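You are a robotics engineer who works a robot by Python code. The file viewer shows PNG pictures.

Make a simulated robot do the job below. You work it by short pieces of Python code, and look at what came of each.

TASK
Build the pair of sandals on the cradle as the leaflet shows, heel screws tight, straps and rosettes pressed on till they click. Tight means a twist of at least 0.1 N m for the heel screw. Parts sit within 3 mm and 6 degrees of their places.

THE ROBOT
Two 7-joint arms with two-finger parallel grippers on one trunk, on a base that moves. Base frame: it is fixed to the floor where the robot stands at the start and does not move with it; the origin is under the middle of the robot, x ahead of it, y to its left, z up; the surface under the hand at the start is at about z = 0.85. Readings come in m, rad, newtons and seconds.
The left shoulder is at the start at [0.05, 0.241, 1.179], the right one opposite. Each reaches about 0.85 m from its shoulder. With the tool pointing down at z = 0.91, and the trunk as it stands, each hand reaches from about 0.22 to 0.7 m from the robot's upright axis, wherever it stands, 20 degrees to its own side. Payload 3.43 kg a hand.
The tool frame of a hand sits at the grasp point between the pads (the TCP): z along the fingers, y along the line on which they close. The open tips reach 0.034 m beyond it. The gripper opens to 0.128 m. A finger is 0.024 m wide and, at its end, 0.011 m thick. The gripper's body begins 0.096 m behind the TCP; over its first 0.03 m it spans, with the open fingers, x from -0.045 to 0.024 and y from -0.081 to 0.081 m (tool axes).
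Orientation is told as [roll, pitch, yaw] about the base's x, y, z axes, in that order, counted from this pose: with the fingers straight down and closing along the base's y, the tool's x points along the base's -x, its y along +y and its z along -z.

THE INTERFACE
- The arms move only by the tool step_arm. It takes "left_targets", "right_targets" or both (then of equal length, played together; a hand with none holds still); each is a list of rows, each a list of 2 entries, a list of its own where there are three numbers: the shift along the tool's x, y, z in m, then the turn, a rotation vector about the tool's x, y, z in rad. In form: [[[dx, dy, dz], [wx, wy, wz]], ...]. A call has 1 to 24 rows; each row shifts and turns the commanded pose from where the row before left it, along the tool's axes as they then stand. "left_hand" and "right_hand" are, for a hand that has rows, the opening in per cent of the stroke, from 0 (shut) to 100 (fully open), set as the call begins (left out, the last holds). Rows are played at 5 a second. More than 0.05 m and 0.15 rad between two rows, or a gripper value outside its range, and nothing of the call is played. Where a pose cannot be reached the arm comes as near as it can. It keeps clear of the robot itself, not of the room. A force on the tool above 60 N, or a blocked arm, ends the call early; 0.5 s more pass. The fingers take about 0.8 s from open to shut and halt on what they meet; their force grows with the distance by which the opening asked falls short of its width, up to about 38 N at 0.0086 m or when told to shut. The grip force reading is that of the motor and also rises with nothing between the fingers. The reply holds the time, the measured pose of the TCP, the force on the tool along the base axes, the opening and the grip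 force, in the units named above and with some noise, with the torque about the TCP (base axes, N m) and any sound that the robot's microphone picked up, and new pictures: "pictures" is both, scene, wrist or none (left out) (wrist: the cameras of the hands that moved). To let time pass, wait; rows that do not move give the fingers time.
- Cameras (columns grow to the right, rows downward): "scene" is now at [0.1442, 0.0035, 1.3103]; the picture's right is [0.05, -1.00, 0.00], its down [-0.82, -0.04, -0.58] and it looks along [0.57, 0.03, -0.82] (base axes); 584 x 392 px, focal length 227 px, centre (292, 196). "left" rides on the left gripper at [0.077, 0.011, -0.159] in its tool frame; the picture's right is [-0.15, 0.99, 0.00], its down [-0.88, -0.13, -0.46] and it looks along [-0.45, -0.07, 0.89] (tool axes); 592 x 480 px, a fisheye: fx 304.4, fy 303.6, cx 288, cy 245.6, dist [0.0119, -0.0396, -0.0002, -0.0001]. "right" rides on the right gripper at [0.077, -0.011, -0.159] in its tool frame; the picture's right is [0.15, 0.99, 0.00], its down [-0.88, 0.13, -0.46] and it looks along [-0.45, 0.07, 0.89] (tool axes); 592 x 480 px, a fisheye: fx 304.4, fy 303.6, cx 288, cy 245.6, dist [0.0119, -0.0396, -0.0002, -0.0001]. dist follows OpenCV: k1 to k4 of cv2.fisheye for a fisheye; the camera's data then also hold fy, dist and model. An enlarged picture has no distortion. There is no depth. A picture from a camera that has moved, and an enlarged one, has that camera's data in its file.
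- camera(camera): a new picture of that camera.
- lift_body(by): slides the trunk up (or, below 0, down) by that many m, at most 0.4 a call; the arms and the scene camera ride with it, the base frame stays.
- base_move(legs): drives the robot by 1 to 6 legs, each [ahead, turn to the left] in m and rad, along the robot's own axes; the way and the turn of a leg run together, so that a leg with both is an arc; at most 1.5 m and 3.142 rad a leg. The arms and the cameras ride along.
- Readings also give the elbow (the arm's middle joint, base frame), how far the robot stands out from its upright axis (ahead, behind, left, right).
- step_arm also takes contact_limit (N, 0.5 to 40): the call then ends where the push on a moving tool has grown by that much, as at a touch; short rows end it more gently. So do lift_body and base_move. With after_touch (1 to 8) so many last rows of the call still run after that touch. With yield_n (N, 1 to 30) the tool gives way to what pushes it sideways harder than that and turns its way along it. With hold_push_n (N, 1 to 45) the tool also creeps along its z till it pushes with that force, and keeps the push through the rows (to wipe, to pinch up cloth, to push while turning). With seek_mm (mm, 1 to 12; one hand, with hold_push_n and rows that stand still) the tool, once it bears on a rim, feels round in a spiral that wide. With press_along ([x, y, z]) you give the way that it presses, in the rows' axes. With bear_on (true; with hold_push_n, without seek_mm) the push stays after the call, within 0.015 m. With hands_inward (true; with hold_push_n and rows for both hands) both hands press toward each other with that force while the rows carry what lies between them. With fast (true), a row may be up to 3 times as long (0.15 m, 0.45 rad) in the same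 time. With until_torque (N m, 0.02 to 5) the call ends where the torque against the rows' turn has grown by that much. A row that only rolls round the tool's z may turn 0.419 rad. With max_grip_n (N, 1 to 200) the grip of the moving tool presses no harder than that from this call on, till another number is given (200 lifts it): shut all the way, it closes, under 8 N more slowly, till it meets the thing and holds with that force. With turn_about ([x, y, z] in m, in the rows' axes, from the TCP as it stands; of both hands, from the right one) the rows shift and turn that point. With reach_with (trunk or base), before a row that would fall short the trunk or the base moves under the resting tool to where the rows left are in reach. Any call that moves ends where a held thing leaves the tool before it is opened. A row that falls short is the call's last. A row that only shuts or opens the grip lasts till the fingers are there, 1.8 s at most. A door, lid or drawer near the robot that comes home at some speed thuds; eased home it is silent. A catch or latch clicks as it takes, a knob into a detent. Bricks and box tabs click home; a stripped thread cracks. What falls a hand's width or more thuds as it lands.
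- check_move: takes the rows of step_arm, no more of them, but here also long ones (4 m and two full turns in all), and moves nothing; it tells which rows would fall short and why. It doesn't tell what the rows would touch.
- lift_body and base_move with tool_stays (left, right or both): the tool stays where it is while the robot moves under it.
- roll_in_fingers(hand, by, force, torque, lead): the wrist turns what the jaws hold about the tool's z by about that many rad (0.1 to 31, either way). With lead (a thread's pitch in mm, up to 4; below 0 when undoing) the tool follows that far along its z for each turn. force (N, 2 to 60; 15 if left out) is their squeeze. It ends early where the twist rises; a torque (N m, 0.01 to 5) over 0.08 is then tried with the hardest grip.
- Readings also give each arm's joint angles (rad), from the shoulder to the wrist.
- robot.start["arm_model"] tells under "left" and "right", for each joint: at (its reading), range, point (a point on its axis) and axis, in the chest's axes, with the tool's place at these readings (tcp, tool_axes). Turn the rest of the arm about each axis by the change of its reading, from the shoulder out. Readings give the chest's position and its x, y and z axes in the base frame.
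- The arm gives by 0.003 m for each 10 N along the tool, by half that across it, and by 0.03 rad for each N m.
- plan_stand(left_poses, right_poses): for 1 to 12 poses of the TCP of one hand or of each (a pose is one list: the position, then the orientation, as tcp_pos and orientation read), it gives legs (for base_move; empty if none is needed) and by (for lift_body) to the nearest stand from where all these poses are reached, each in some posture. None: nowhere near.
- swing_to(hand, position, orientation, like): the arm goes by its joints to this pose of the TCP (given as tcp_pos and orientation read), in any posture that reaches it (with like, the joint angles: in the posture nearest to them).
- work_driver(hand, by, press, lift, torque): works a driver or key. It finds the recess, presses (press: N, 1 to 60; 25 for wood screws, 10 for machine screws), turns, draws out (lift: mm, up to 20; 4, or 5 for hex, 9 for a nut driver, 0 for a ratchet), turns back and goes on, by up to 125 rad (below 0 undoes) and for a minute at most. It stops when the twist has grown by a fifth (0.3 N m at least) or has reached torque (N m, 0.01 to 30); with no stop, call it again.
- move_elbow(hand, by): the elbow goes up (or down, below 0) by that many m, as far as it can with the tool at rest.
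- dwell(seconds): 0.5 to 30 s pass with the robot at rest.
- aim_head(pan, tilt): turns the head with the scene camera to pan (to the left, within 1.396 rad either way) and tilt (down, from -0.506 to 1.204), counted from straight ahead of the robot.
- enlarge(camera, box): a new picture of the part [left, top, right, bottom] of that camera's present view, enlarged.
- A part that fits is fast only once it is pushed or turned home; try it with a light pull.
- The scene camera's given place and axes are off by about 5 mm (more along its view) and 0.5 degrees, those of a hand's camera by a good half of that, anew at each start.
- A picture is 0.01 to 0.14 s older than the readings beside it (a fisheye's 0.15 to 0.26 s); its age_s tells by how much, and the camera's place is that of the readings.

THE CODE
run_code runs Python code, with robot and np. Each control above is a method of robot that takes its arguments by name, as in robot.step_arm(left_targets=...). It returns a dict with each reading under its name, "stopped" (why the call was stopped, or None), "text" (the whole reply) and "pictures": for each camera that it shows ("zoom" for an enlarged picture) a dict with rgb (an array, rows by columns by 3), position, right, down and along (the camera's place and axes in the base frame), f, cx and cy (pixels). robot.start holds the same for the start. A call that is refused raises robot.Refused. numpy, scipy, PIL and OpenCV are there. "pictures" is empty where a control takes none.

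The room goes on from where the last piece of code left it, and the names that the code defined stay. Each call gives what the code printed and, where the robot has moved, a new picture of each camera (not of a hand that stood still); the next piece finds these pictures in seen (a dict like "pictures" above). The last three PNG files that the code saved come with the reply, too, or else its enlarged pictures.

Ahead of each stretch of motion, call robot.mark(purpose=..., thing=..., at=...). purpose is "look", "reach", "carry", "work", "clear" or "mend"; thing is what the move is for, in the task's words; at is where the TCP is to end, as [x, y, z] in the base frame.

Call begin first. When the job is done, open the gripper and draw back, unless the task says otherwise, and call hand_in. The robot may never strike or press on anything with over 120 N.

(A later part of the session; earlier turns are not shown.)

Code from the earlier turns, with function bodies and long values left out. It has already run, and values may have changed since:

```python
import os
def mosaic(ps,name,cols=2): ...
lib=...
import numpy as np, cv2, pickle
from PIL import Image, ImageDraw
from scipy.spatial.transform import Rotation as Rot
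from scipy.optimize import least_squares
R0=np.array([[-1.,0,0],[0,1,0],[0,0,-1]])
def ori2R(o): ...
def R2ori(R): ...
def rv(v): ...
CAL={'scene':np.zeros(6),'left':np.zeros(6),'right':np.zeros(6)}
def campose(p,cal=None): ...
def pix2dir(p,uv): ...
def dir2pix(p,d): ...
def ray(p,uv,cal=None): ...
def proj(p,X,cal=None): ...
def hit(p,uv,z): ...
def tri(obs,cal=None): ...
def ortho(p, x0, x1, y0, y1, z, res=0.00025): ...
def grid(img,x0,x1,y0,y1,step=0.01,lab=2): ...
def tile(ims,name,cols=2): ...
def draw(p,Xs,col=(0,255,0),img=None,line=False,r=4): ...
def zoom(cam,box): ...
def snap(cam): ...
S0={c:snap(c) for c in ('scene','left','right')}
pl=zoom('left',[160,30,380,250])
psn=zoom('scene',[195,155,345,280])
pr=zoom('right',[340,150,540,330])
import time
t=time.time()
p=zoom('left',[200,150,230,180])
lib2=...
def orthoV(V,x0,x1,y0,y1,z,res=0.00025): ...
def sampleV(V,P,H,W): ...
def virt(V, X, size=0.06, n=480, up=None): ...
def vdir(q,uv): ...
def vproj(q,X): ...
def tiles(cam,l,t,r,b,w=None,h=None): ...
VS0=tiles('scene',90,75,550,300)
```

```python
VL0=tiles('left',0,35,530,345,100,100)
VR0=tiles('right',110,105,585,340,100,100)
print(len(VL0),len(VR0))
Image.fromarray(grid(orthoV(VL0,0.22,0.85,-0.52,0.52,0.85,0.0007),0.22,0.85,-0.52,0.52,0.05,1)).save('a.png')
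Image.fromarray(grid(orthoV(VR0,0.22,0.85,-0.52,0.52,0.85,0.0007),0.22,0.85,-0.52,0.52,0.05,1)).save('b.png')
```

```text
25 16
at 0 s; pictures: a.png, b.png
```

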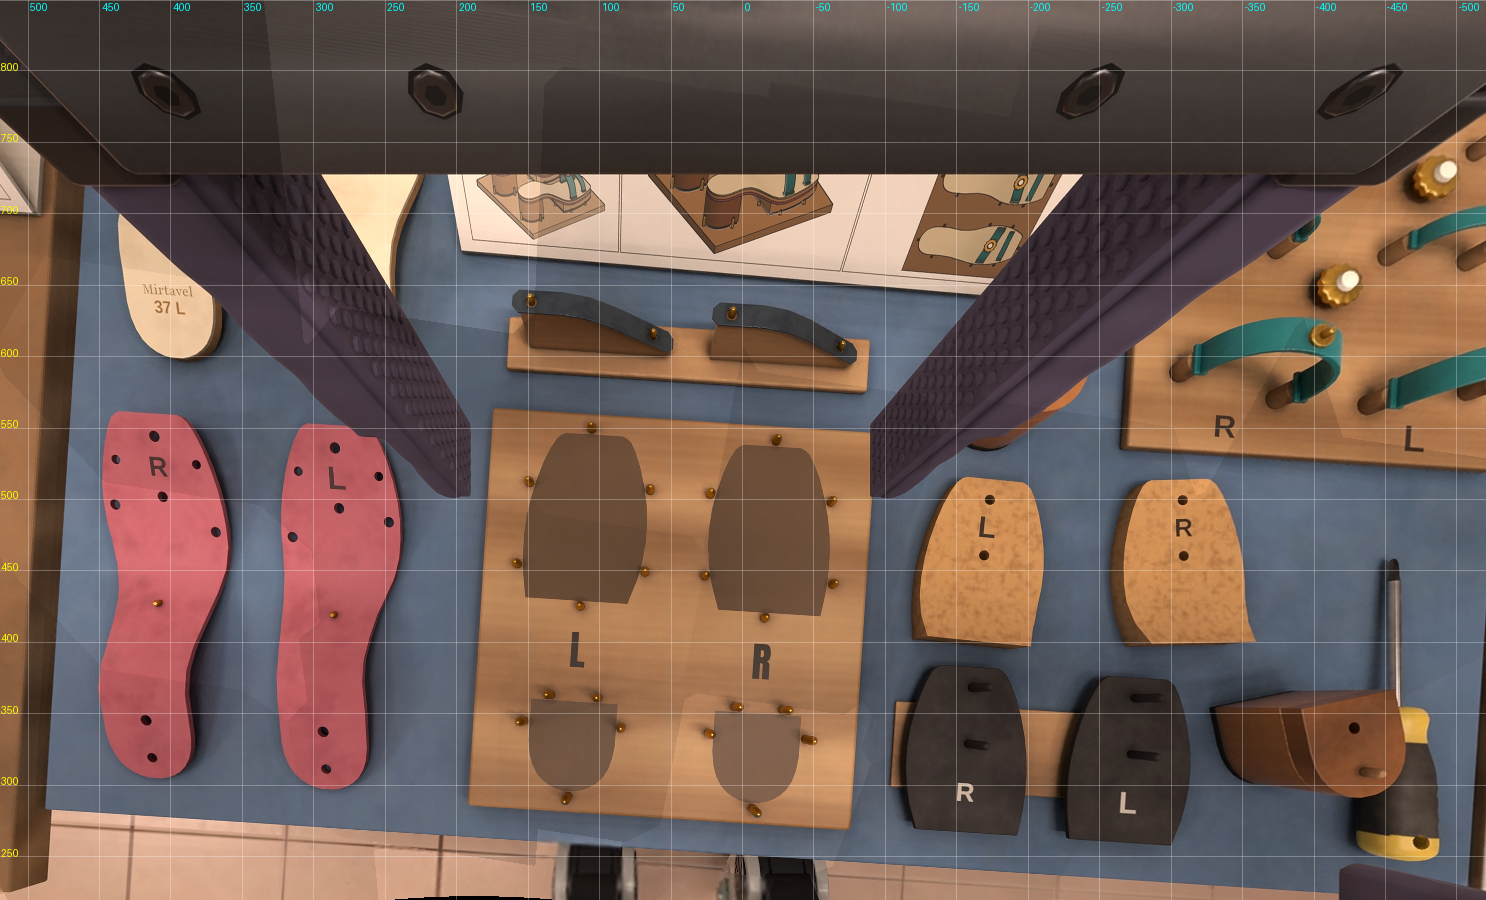

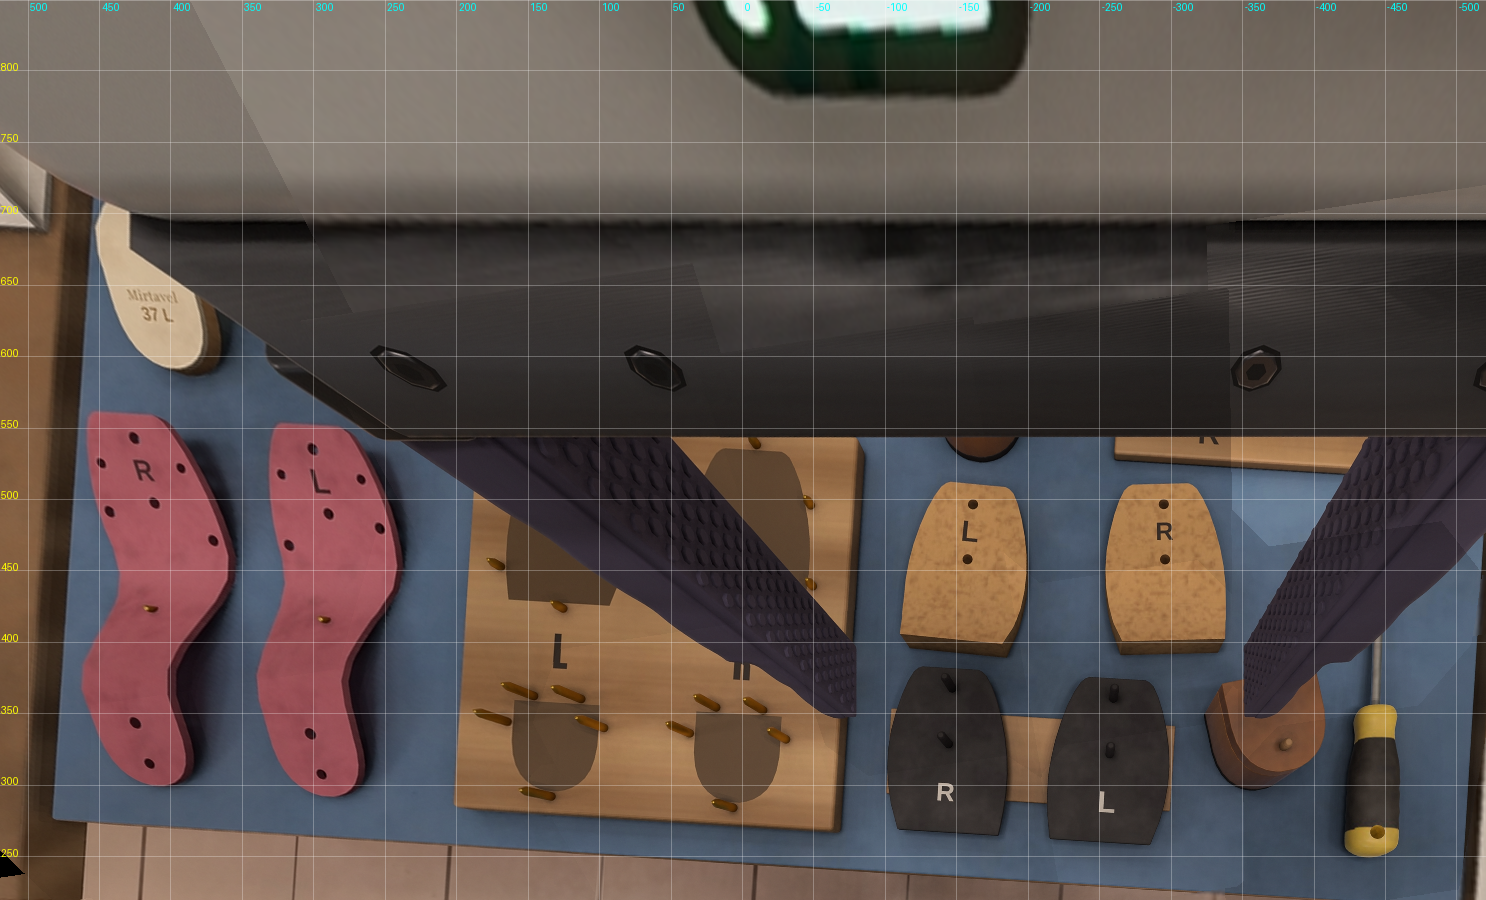

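```python
lib3=r'''
OBS=[]  # (name, pose dict, dir in camera axes, sigma rad)
def pd(V):
    p=V if isinstance(V,dict) else V[0]
    return {k:p[k] for k in ('position','right','down','along','cam')}
def addX(name,V,X,sig=0.0005):
    p=pd(V);c,Rm=campose(p);d=(np.array(X)-c)@Rm;OBS.append((name,p,d/np.linalg.norm(d),sig))
def hole(V,X,half=0.008,res=0.0001,frac=0.5,zf=None):
    x,y,z=X
    im=orthoV(V,x-half,x+half,y-half,y+half,zf or z,res);g=cv2.GaussianBlur(im.astype(np.float32).mean(2),(0,0),1)
    n=g.shape[0];c=g[n//4:3*n//4,n//4:3*n//4];lo=np.percentile(c,2)
    yy,xx=np.mgrid[:n,:n];rr=np.hypot(yy-n/2,xx-n/2);bg=np.median(g[(rr>n*.36)&(rr<n*.5)])
    m=(g<lo+(bg-lo)*frac).astype(np.uint8)
    k,lab,st,ce=cv2.connectedComponentsWithStats(m)
    i=min(range(1,k),key=lambda i:np.hypot(*(ce[i]-n/2))+ (1000 if st[i,4]<0.1*st[1:,4].max() else 0))
    hull=cv2.convexHull(np.argwhere(lab==i)[:,::-1].astype(np.int32));M=cv2.moments(hull)
    u,v=M['m10']/M['m00'],M['m01']/M['m00']
    cv2.polylines(im,[hull],True,(0,255,0),1)
    P=np.array([x+half-(v+.5)*res,y+half-(u+.5)*res,z])
    if zf: P[2]=zf(P[0],P[1])
    return P,im,2*np.sqrt(M['m00']/np.pi)*res
def corner(V,X,half=0.008,res=0.0001,win=22):
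    x,y,z=X
    im=orthoV(V,x-half,x+half,y-half,y+half,z,res);g=cv2.GaussianBlur(im.astype(np.float32).mean(2),(0,0),1.5)
    n=g.shape[0];c=np.array([[[n/2,n/2]]],np.float32)
    cv2.cornerSubPix(g,c,(win,win),(3,3),(3,50,0.001));u,v=c[0,0]
    cv2.circle(im,(int(round(u)),int(round(v))),2,(0,255,0),1)
    return np.array([x+half-(v+.5)*res,y+half-(u+.5)*res,z]),im,0
'''
open('lib3.py','w').write(lib3);exec(lib3)
F={
'pR_t':[(154,411),(154,436),(134,438)],'pR_m':[(164,478),(162,497),(154,503)],'pR_lf':[(116,437),(115,459),(101,463)],
'pR_rf':[(197,443),(196,465),(181,468)],'pR_lr':[(117,487),(115,505),(109,511)],'pR_rr':[(218,518),(215,532),(213,540)],
'pR_s':[(149,701),(146,720),(135,723)],'pR_d':[(157,743),(152,758),(149,763)],
'pL_t':[(334,423),(334,448),(312,449)],'pL_m':[(340,491),(339,508),(328,514)],'pL_lf':[(298,450),(298,471),(281,474)],
'pL_rf':[(378,455),(378,476),(361,479)],'pL_lr':[(294,523),(292,537),(289,545)],'pL_rr':[(390,506),(389,522),(379,528)],
'pL_s':[(326,712),(323,732),(310,734)],'pL_d':[(330,754),(326,769),(321,774)],
'kL_t':[(984,484),(989,499),(972,504)],'kL_m':[(979,540),(984,555),(967,559)],'kR_t':[(1174,485),(1182,500),(1163,504)],'kR_m':[(1175,541),(1183,556),(1164,559)],
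'h2_s':[(1320,675),(1354,728),None],
'cLf_l':[(525,577),(525,597),(509,598)],'cLf_r':[(626,584),(627,603),(609,605)],'cRf_l':[(716,590),(718,609),None],'cRf_r':[(817,597),(820,616),None],
'cLh_l':[(532,679),(531,699),(515,701)],'cLh_r':[(616,684),(616,704),(599,705)],'cRh_l':[(713,691),(715,711),(697,712)],'cRh_r':[(797,696),(800,716),(781,717)]}
ims=[];OBS.clear()
for n,l in F.items():
    for V,uv in zip((VS0,VL0,VR0),l):
        if uv is None: ims.append(np.zeros((100,100,3),np.uint8));continue
        X=[0.85-(uv[1]+.5)*.0007,0.52-(uv[0]+.5)*.0007,0.85]
        P,im,d=(corner(V,X) if n[0]=='c' else hole(V,X,frac=0.6))
        addX(n,V,P);ims.append(cv2.resize(im,(100,100),interpolation=cv2.INTER_AREA))
tile(ims,'a.png',12)
```

```text
at 0 s; pictures: a.png
```

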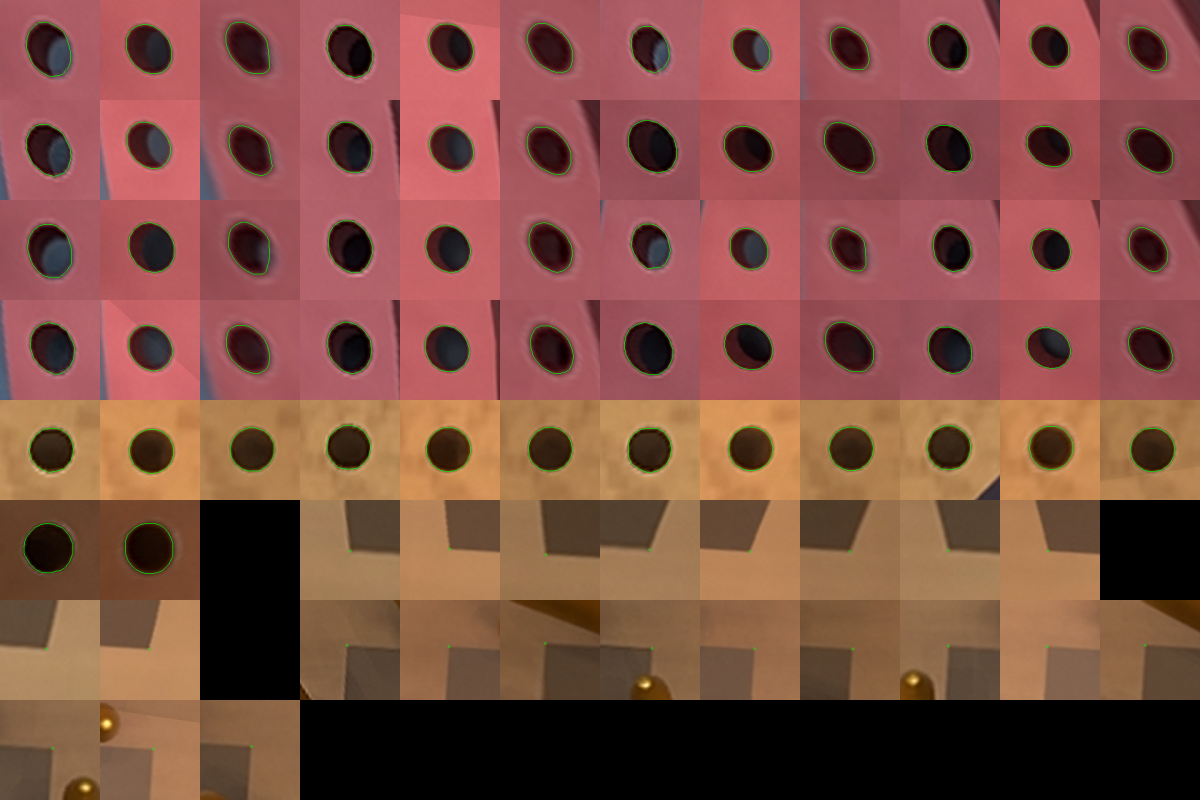

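```python
TP0={'left':(np.array([0.4358,0.064,-0.0724])+np.array([-0.001,-0.0001,1.1792]),None)}
# nominal camera mount from the data
def toolpose_from_cam(p):
    s=1 if p['cam']=='left' else -1
    return None
for h in ('left','right'):
    p=S0[h];R=ori2R(robot.start[h+'_orientation']);t=np.array(robot.start[h+'_tcp_pos'])
    Rm=np.array([p['right'],p['down'],p['along']]).T
    print(h,R.T@(p['position']-t));print((R.T@Rm).T)
gl=[zoom('left',[u-25,v-25,u+25,v+25]) for u,v in ((103,351),(168,353),(391,332),(474,315),(190,235),(392,205))]
gr=[zoom('right',[u-25,v-25,u+25,v+25]) for u,v in ((113,301),(194,316),(409,337),(475,338),(188,200),(388,228))]
tile(gl,'a.png',3);tile(gr,'b.png',3)
gs=[zoom('scene',b) for b in ([175,5,272,70],[240,5,337,70],[190,90,287,155],[270,95,367,160],[400,175,497,240],[480,85,577,150])]
tile(gs,'c.png',3)
```

```text
left [ 0.076   0.0121 -0.1581]
[[-0.147   0.9891 -0.0007]
 [-0.8805 -0.1311 -0.4557]
 [-0.4508 -0.0663  0.8902]]
right [ 0.0772 -0.0098 -0.1588]
[[ 0.148   0.9889 -0.0014]
 [-0.8813  0.1312 -0.4539]
 [-0.4487  0.0684  0.8911]]
at 0 s; pictures: a.png, b.png, c.png
```

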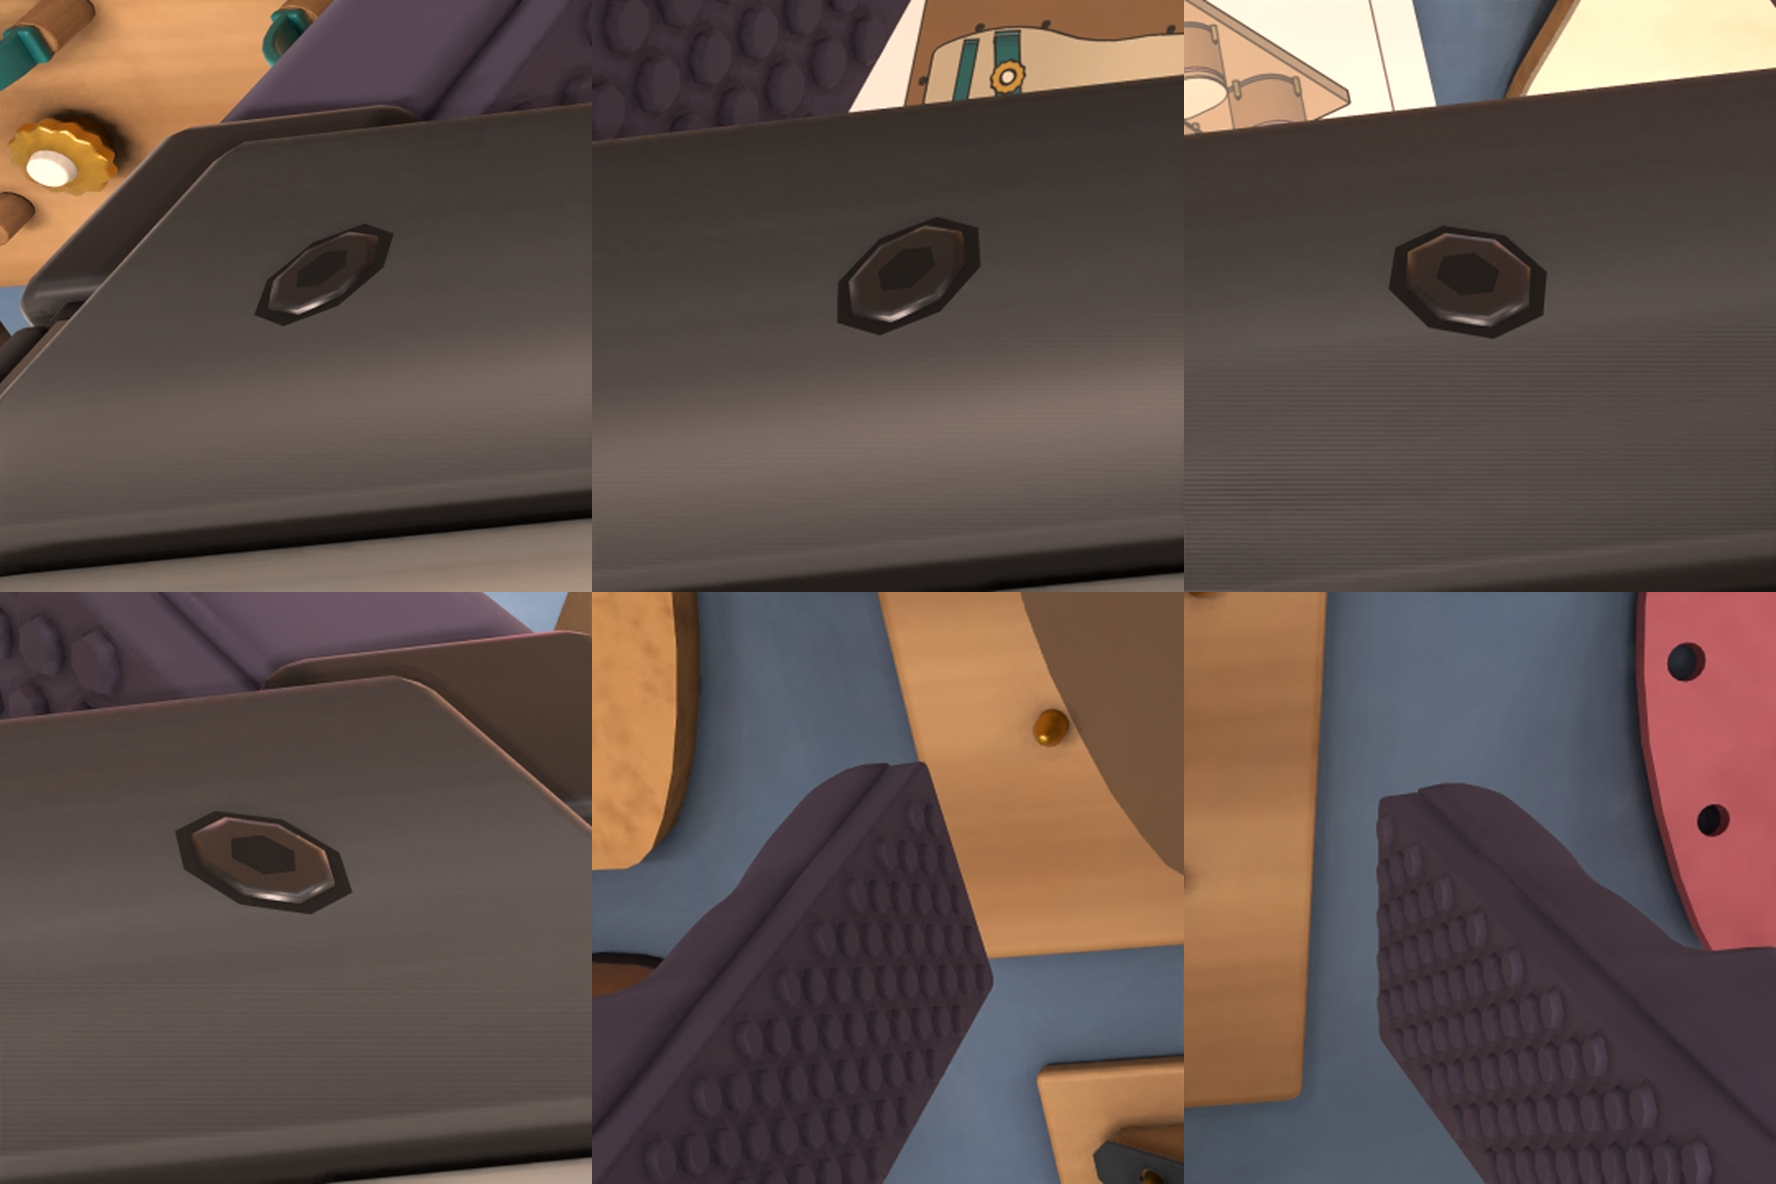

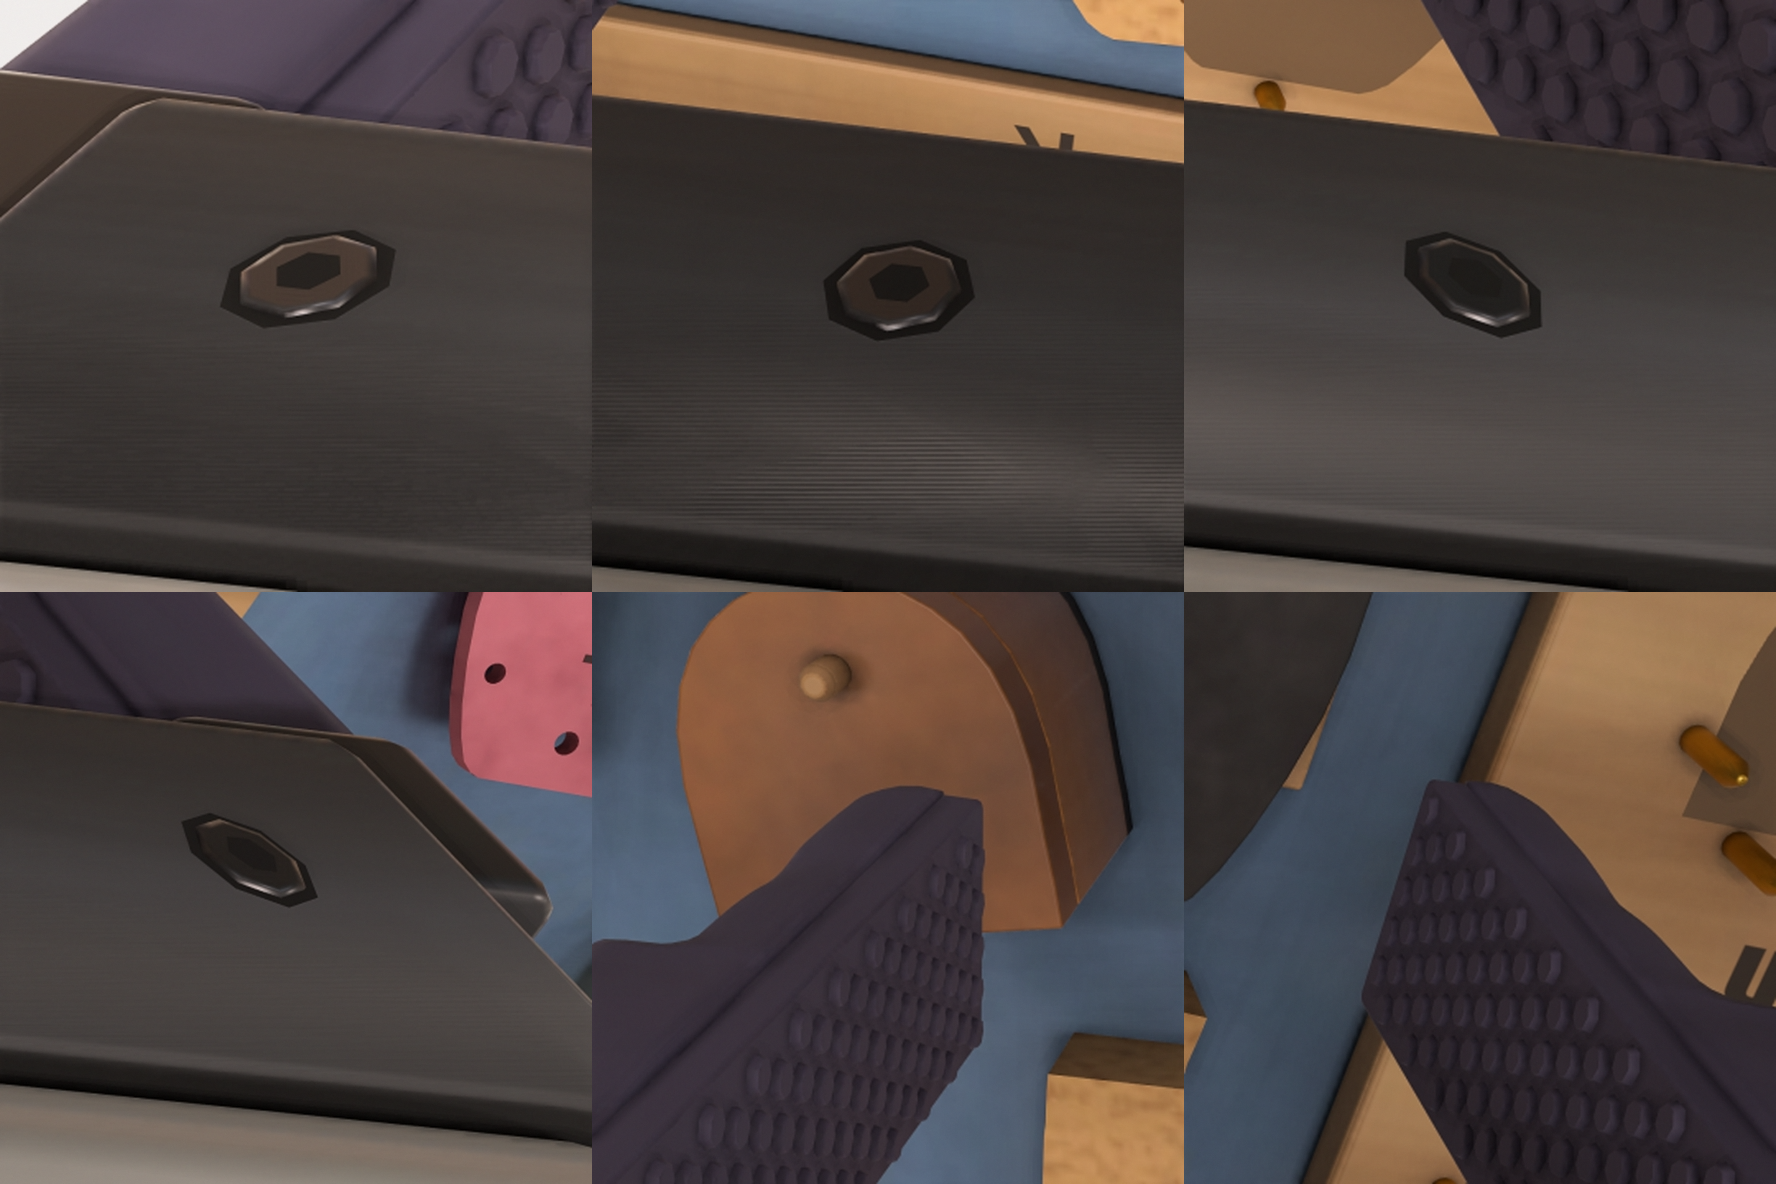

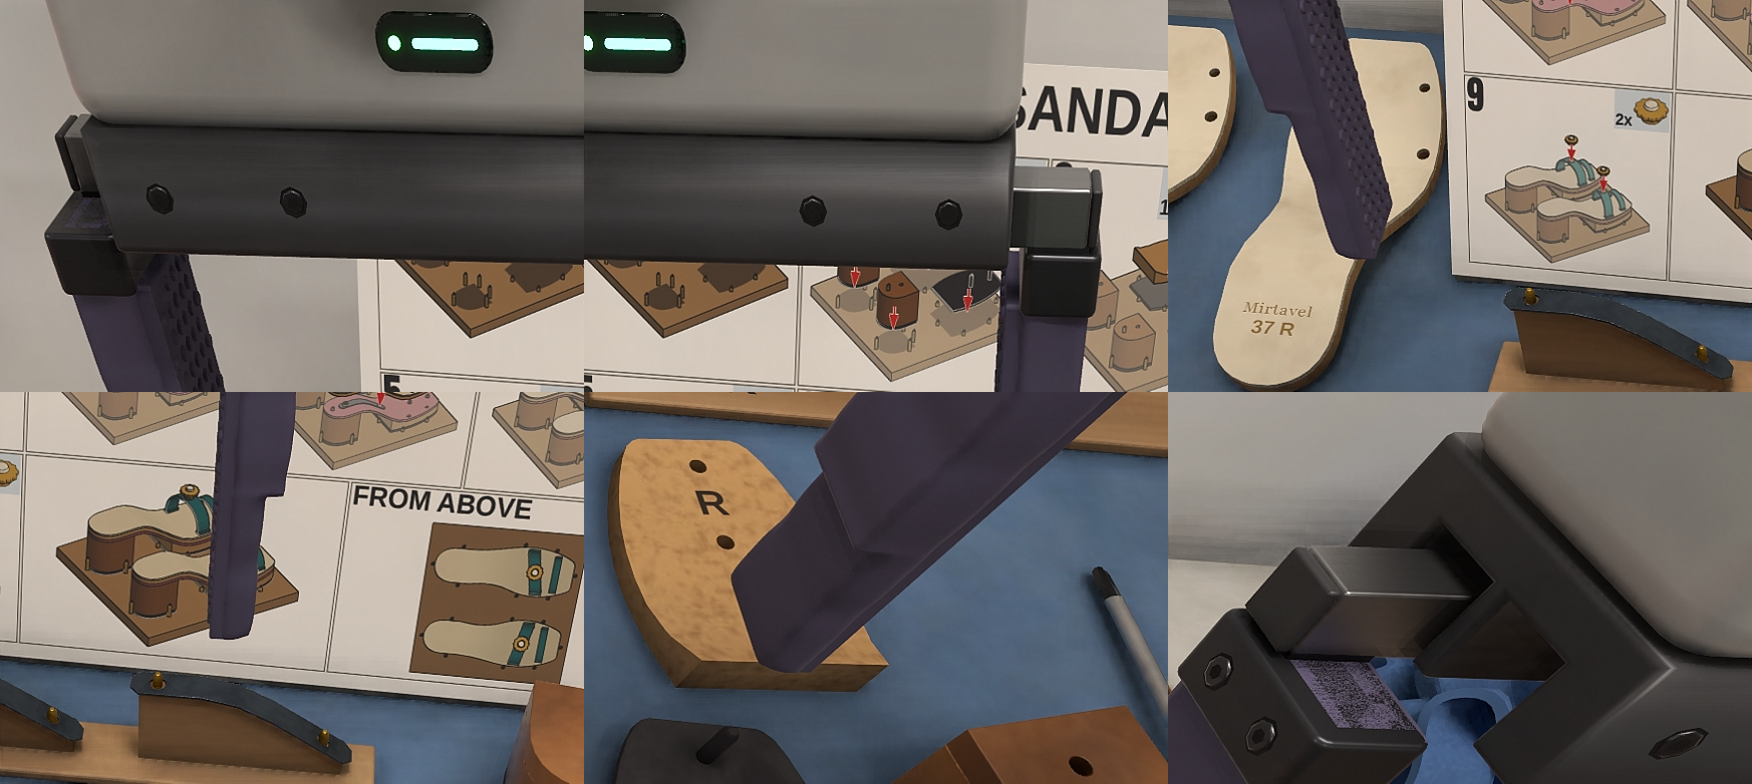

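```python
ch=np.array(robot.start['chest position'])
for h in ('left','right'):
    p=S0[h];am=robot.start['arm_model'][h];R=np.array(am['tool_axes']).T;t=np.array(am['tcp'])+ch
    Rm=np.array([p['right'],p['down'],p['along']]).T
    print(h,t,R.T@(p['position']-t));print((R.T@Rm).T)
print(open('now.json').read()[:600] if False else '')
r=robot.check_move(left_targets=[[[0,0,0],[0,0,0]]]);print(r['text'],r.keys())
```

```text
left [0.4348 0.0639 1.1068] [ 0.0751  0.0118 -0.158 ]
[[-0.1462  0.9892  0.0003]
 [-0.8806 -0.13   -0.4558]
 [-0.4509 -0.0668  0.8901]]
right [ 0.2908 -0.2323  1.1029] [ 0.0764 -0.0099 -0.1588]
[[ 0.1475  0.989  -0.001 ]
 [-0.8809  0.1308 -0.4549]
 [-0.4497  0.068   0.8906]]

every row is in reach dict_keys(['stopped', 'text', 'every row is in reach', 'pictures'])
at 0 s; pictures: scene
```

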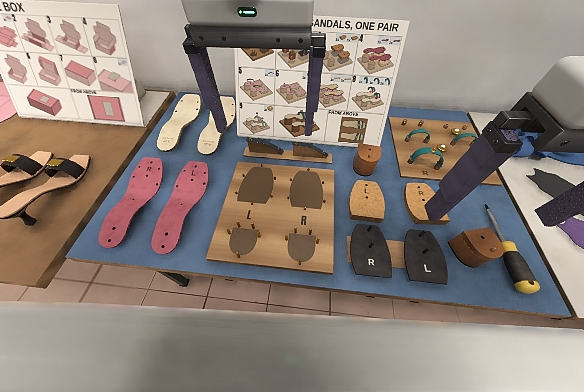

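```python
lib4=r'''
TOBS=[]  # (feature, hand, tool pos, tool R, pose dict, dir, sigma)
PTS={}
GP0=np.array([0.024,-0.11,0.065,0.04,0.012,0.064,0.034]);GPS=np.array([.02,.02,.02,.02,.0007,.0007,.0005])
GP=GP0.copy()
def gfeat(n,g):
    k,sx,sy=n
    if k=='so': return np.array([g[0],sy*g[2],g[1]])
    if k=='si': return np.array([g[0],sy*g[3],g[1]])
    if k=='tip': return np.array([sx*g[4],sy*g[5],g[6]])
SAMEZ=[]
def ba(verbose=True,vs=(0.0003,0.0005)):
    global GP
    from scipy.sparse import lil_matrix
    cnt={}
    for o in OBS: cnt[o[0]]=cnt.get(o[0],0)+1
    ob=[o for o in OBS if cnt[o[0]]>1]
    names=sorted({o[0] for o in ob});ni={n:i for i,n in enumerate(names)}
    key=lambda p:(p['cam'],)+tuple(np.round(np.r_[p['position'],p['along'],p['right']],5))
    views={}
    for o in ob: views.setdefault(key(o[1]),o[1])
    vk=list(views);vi={k:i for i,k in enumerate(vk)}
    cams=['scene','left','right']
    P0=[]
    for n in names:
        A=np.zeros((3,3));b=np.zeros(3)
        for o in ob:
            if o[0]==n:
                c,Rm=campose(o[1]);d=Rm@o[2];M=np.eye(3)-np.outer(d,d);A+=M;b+=M@c
        P0.append(np.linalg.solve(A+1e-9*np.eye(3),b))
    oi=np.array([ni[o[0]] for o in ob]);ov=np.array([vi[key(o[1])] for o in ob]);od=np.array([o[2] for o in ob]);osg=np.array([o[3] for o in ob])
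    Z={c:np.zeros(6) for c in cams}
    vc=np.array([campose(views[k],Z)[0] for k in vk]);vR=np.array([campose(views[k],Z)[1] for k in vk]);vcam=np.array([cams.index(k[0]) for k in vk])
    x0=np.r_[np.concatenate([CAL[c] for c in cams]),GP,np.zeros(6*len(vk)),np.ravel(P0)]
    pri=np.r_[[.005,.005,.008,.009,.009,.009],[.003,.003,.004,.005,.005,.005]*2]
    nv=len(vk)
    def res(x,split=False):
        cal=x[:18].reshape(3,6);g=x[18:25];dv=x[25:25+6*nv].reshape(-1,6);P=x[25+6*nv:].reshape(-1,3)
        cc=cal[vcam]+dv
        C=vc+np.einsum('nij,nj->ni',vR,cc[:,:3]);RR=vR@Rot.from_rotvec(cc[:,3:]).as_matrix()
        D=np.einsum('nji,nj->ni',RR[ov],P[oi]-C[ov]);dist=np.linalg.norm(D,axis=1)[:,None];D=D/dist
        r1=(D-od)/osg[:,None]
        r2=[];cd=dict(zip(cams,cal))
        for n,t,R,p,d,sg in TOBS:
            c,Rm=campose(p,cd);D2=(t+R@gfeat(n,g)-c)@Rm;r2.append((D2/np.linalg.norm(D2)-d)/sg)
        r3=[]
        for grp in SAMEZ:
            zz=np.array([P[ni[n],2] for n in grp if n in ni])
            if len(zz):r3+=list((zz-zz.mean())/0.0001)
        if split: return r1*osg[:,None]*dist,np.array(r2)
        return np.r_[r1.ravel(),np.ravel(r2),r3,x[:18]/pri,(g-GP0)/GPS,(dv/np.r_[[vs[0]]*3,[vs[1]]*3]).ravel()]
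    s=least_squares(res,x0,x_scale=0.001,loss='soft_l1',f_scale=2.0,max_nfev=40)
    x=s.x
    for i,c in enumerate(cams): CAL[c]=x[6*i:6*i+6].copy()
    GP=x[18:25].copy();P=x[25+6*nv:].reshape(-1,3)
    for n in names: PTS[n]=P[ni[n]].copy()
    sd=np.sqrt(np.diag(np.linalg.inv(s.jac.T@s.jac+1e-6*np.eye(len(x)))))
    r1,r2=res(x,True);e=np.linalg.norm(r1,axis=1)*1000
    if verbose:
        for i,c in enumerate(cams): print(c,np.round(CAL[c]*1000,2),'+-',np.round(sd[6*i:6*i+6]*1000,2))
        print('grip',np.round(GP*1000,2),'rms mm %.3f'%np.sqrt((e**2).mean()),'worst',[(ob[i][0],ob[i][1]['cam'],round(e[i],2)) for i in np.argsort(-e)[:4]],'tool res',np.round(np.linalg.norm(r2,axis=1),1))
        print('view dev max',np.round(np.abs(x[25:25+6*nv].reshape(-1,6)).max(0)*1000,2),'pt sd',np.round(np.median(sd[25+6*nv:].reshape(-1,3),axis=0)*1000,2))
'''
open('lib4.py','w').write(lib4);exec(lib4)
TL=(np.array([0.4358,0.0639,1.1067]),np.array(robot.start['arm_model']['left']['tool_axes']).T)
TR=(np.array([0.2917,-0.2323,1.103]),np.array(robot.start['arm_model']['right']['tool_axes']).T)
def addT(n,T,p,uv,sg): TOBS.append((n,T[0],T[1],pd(p),pix2dir(p,uv)[0],sg))
sc=[('so',0,-1),('si',0,-1),('si',0,1),('so',0,1)]
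for n,p,uv in zip(sc,gl,[(322,271),(314,269),(284,273),(263,263)]): addT(n,TL,p,uv,0.002)
for n,p,uv in zip(sc,gr,[(308,271),(307,283),(290,278),(251,262)]): addT(n,TR,p,uv,0.002)
for n,p,uv in zip(sc,[gs[1],gs[1],gs[0],gs[0]],[(364,214),(229,211),(293,202),(160,199)]): addT(n,TL,p,uv,0.002)
addT(sc[3],TR,gs[5],(511,351),0.003)
tp=[('tip',1,-1),('tip',-1,-1),('tip',1,1),('tip',-1,1)]
for n,p,uv in zip(tp,[gl[4],gl[4],gl[5],gl[5]],[(335,171),(402,393),(196,205),(196,446)]): addT(n,TL,p,uv,0.002)
for n,p,uv in zip(tp,[gr[4],gr[4],gr[5],gr[5]],[(390,209),(389,451),(245,187),(178,406)]): addT(n,TR,p,uv,0.002)
SAMEZ[:]=[[n for n in F if n[0]=='c'],['kL_t','kL_m','kR_t','kR_m']]
ba()
for n,v in PTS.items(): print(n,np.round(v*1000,1))
```

```text
scene [ -4.51   0.74  -7.26 -11.14   5.82  -1.4 ] +- [0.55 1.05 1.6  2.54 1.5  1.17]
left [-0.47 -1.48  1.35  1.42 -0.27  0.18] +- [0.2  0.56 1.59 2.49 1.19 1.17]
right [-3.26  2.29 -0.77 -1.88 -0.68  2.18] +- [0.21 0.54 1.6  2.21 1.22 1.16]
grip [  22.91 -103.19   53.22   29.21   11.67   64.18   34.01] rms mm 0.036 worst [('cLh_l', 'right', np.float64(0.09)), ('pR_t', 'scene', np.float64(0.09)), ('cLf_l', 'right', np.float64(0.09)), ('kL_t', 'scene', np.float64(0.08))] tool res [0.3 0.1 0.3 0.1 0.1 0.2 0.1 0.  0.1 0.1 0.1 0.1 0.3 0.5 0.3 0.2 0.2 0.3 0.4 0.3 0.4]
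view dev max [0.02 0.04 0.03 0.01 0.03 0.03] pt sd [0.96 0.87 1.78]
cLf_l [427.7 148.9 864.2]
cLf_r [423.3  80.3 864.2]
cLh_l [359.5 145.  864.2]
cLh_r [355.7  86.9 864.2]
cRf_l [419.3  19.2 864.2]
cRf_r [414.9 -49.4 864.2]
cRh_l [351.4  21.4 864.2]
cRh_r [347.6 -36.7 864.2]
h2_s [ 341.6 -358.1  906. ]
kL_m [ 456.8 -162.2  860. ]
kL_t [ 494.6 -166.   860. ]
kR_m [ 456.4 -297.8  860. ]
kR_t [ 494.3 -297.   860. ]
pL_d [311.2 287.5 855.5]
pL_lf [511.5 300.2 866.8]
pL_lr [470.8 310.7 855.2]
pL_m [488.7 275.8 860.8]
pL_rf [508.1 246.4 866.6]
pL_rr [479.8 242.9 859. ]
pL_s [337.2 285.8 862.7]
pL_t [525.3 273.5 871. ]
pR_d [319.  407.2 855.5]
pR_lf [519.6 422.3 866.6]
pR_lr [492.  429.4 858.9]
pR_m [496.6 395.5 860.8]
pR_rf [516.  368.3 866.6]
pR_rr [474.2 363.4 855.2]
pR_s [345.  405.4 862.7]
pR_t [533.1 393.  870.9]
at 0 s; pictures: none, as the robot has not moved
```

```python
def og(V,x0,x1,y0,y1,z,res=0.00025,step=0.01,lab=2): return grid(orthoV(V,x0,x1,y0,y1,z,res),x0,x1,y0,y1,step,lab)
Image.fromarray(og(VL0,0.27,0.57,-0.09,0.20,0.8642,0.00025)).save('a.png')
tile([og(V,0.24,0.66,-0.48,-0.08,0.847,0.0005) for V in (VS0,VR0)],'b.png')
tile([og(V,0.26,0.32,0.44,0.50,0.847,0.00015) for V in (VS0,VL0,VR0)]+[og(V,0.26,0.32,-0.10,-0.04,0.847,0.00015) for V in (VS0,VL0,VR0)],'c.png',3)
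```

```text
at 0 s; pictures: a.png, b.png, c.png
```

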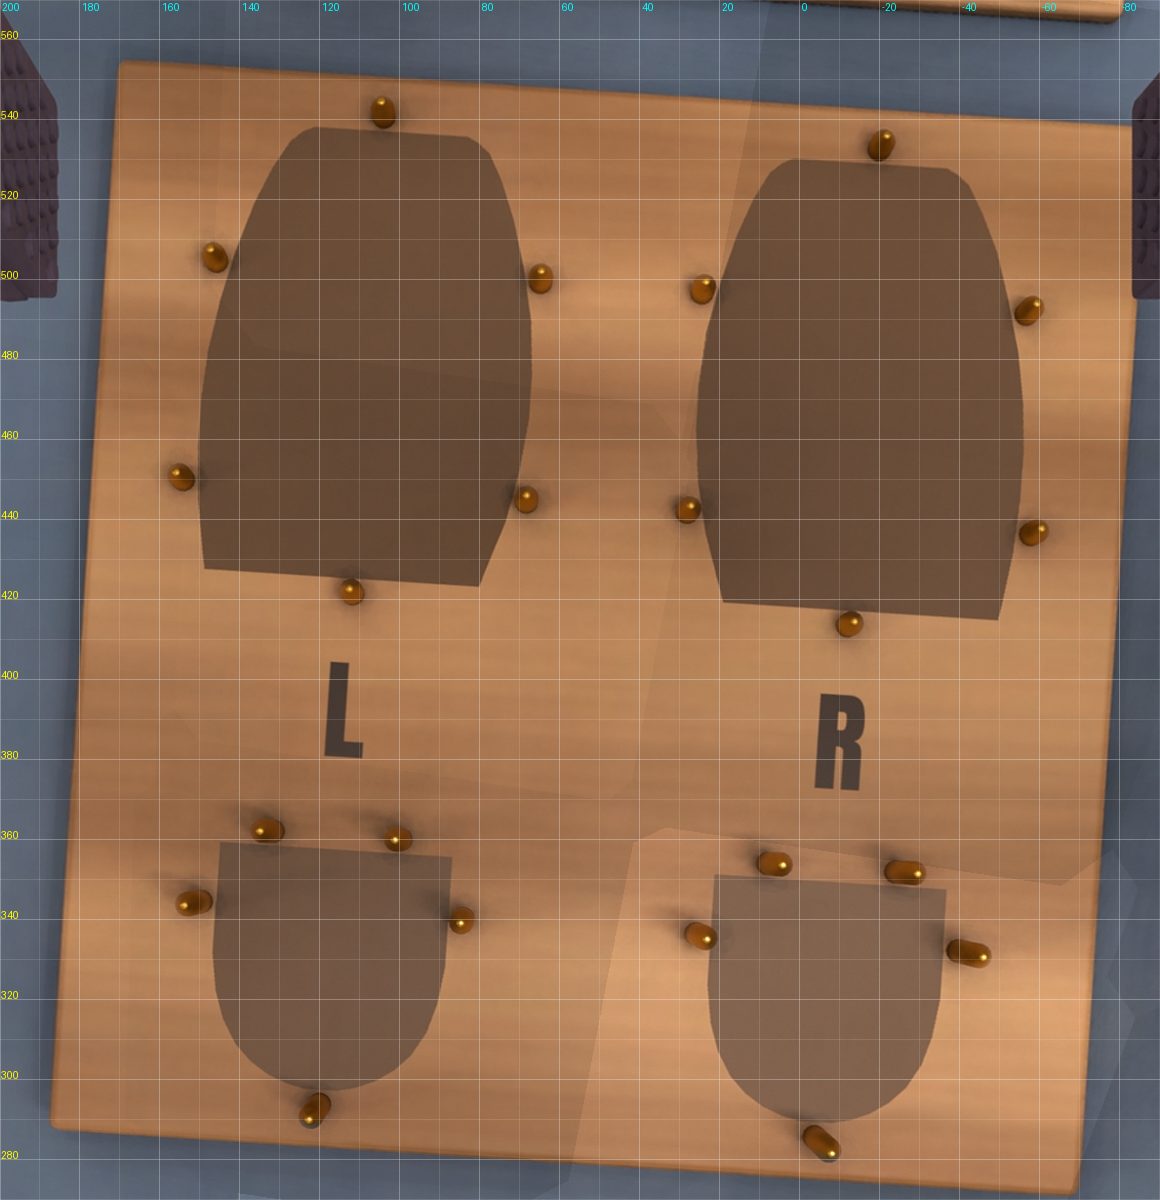

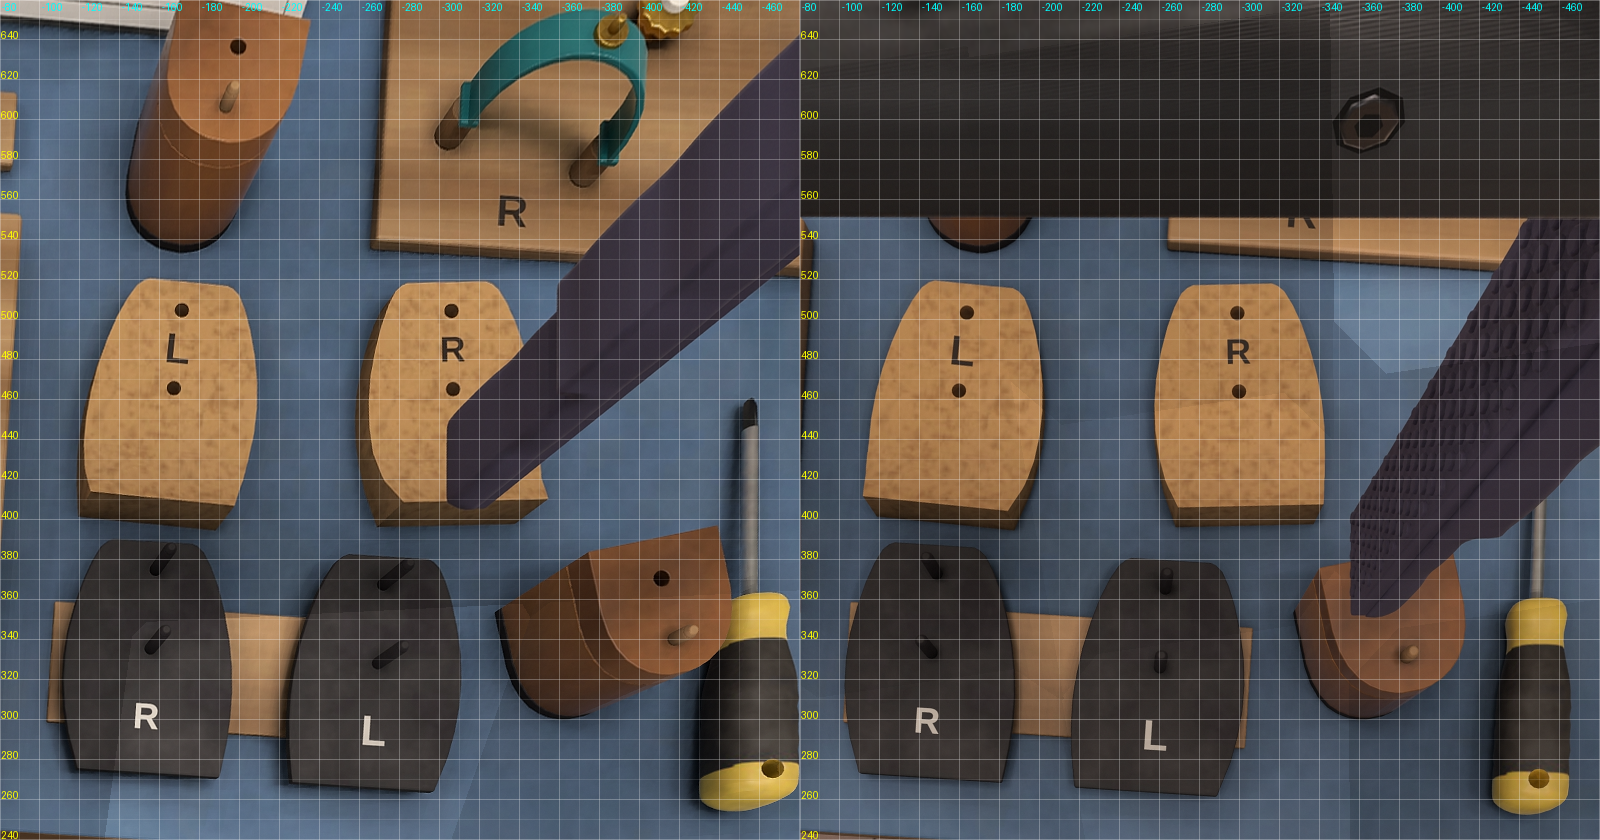

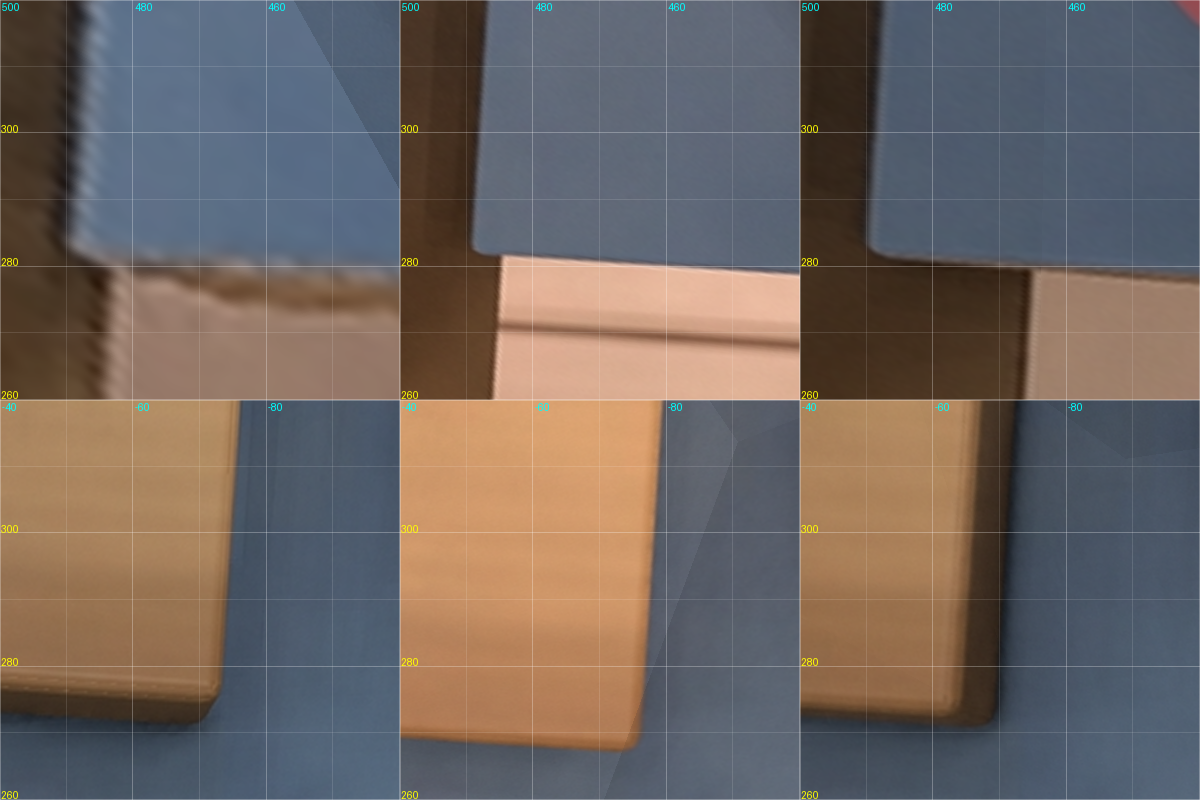

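```python
tile([og(VS0,0.525,0.615,-0.215,-0.125,0.906,0.00017),og(VS0,0.285,0.375,-0.405,-0.315,0.906,0.00017),og(VL0,0.285,0.375,-0.405,-0.315,0.906,0.00017),
      og(VS0,0.525,0.615,-0.215,-0.125,0.848,0.00017),og(VS0,0.285,0.375,-0.405,-0.315,0.848,0.00017),og(VR0,0.285,0.375,-0.405,-0.315,0.906,0.00017)],'a.png',3)
tile([og(V,0.255,0.395,-0.31,-0.09,0.858,0.00025) for V in (VS0,VR0,VL0)],'b.png',2)
tile([og(V,0.275,0.375,0.06,0.19,0.8642,0.0002) for V in (VS0,VR0)]+[og(V,0.405,0.505,0.06,0.19,0.8642,0.0002) for V in (VS0,VR0)],'c.png',2)
```

```text
at 0 s; pictures: a.png, b.png, c.png
```

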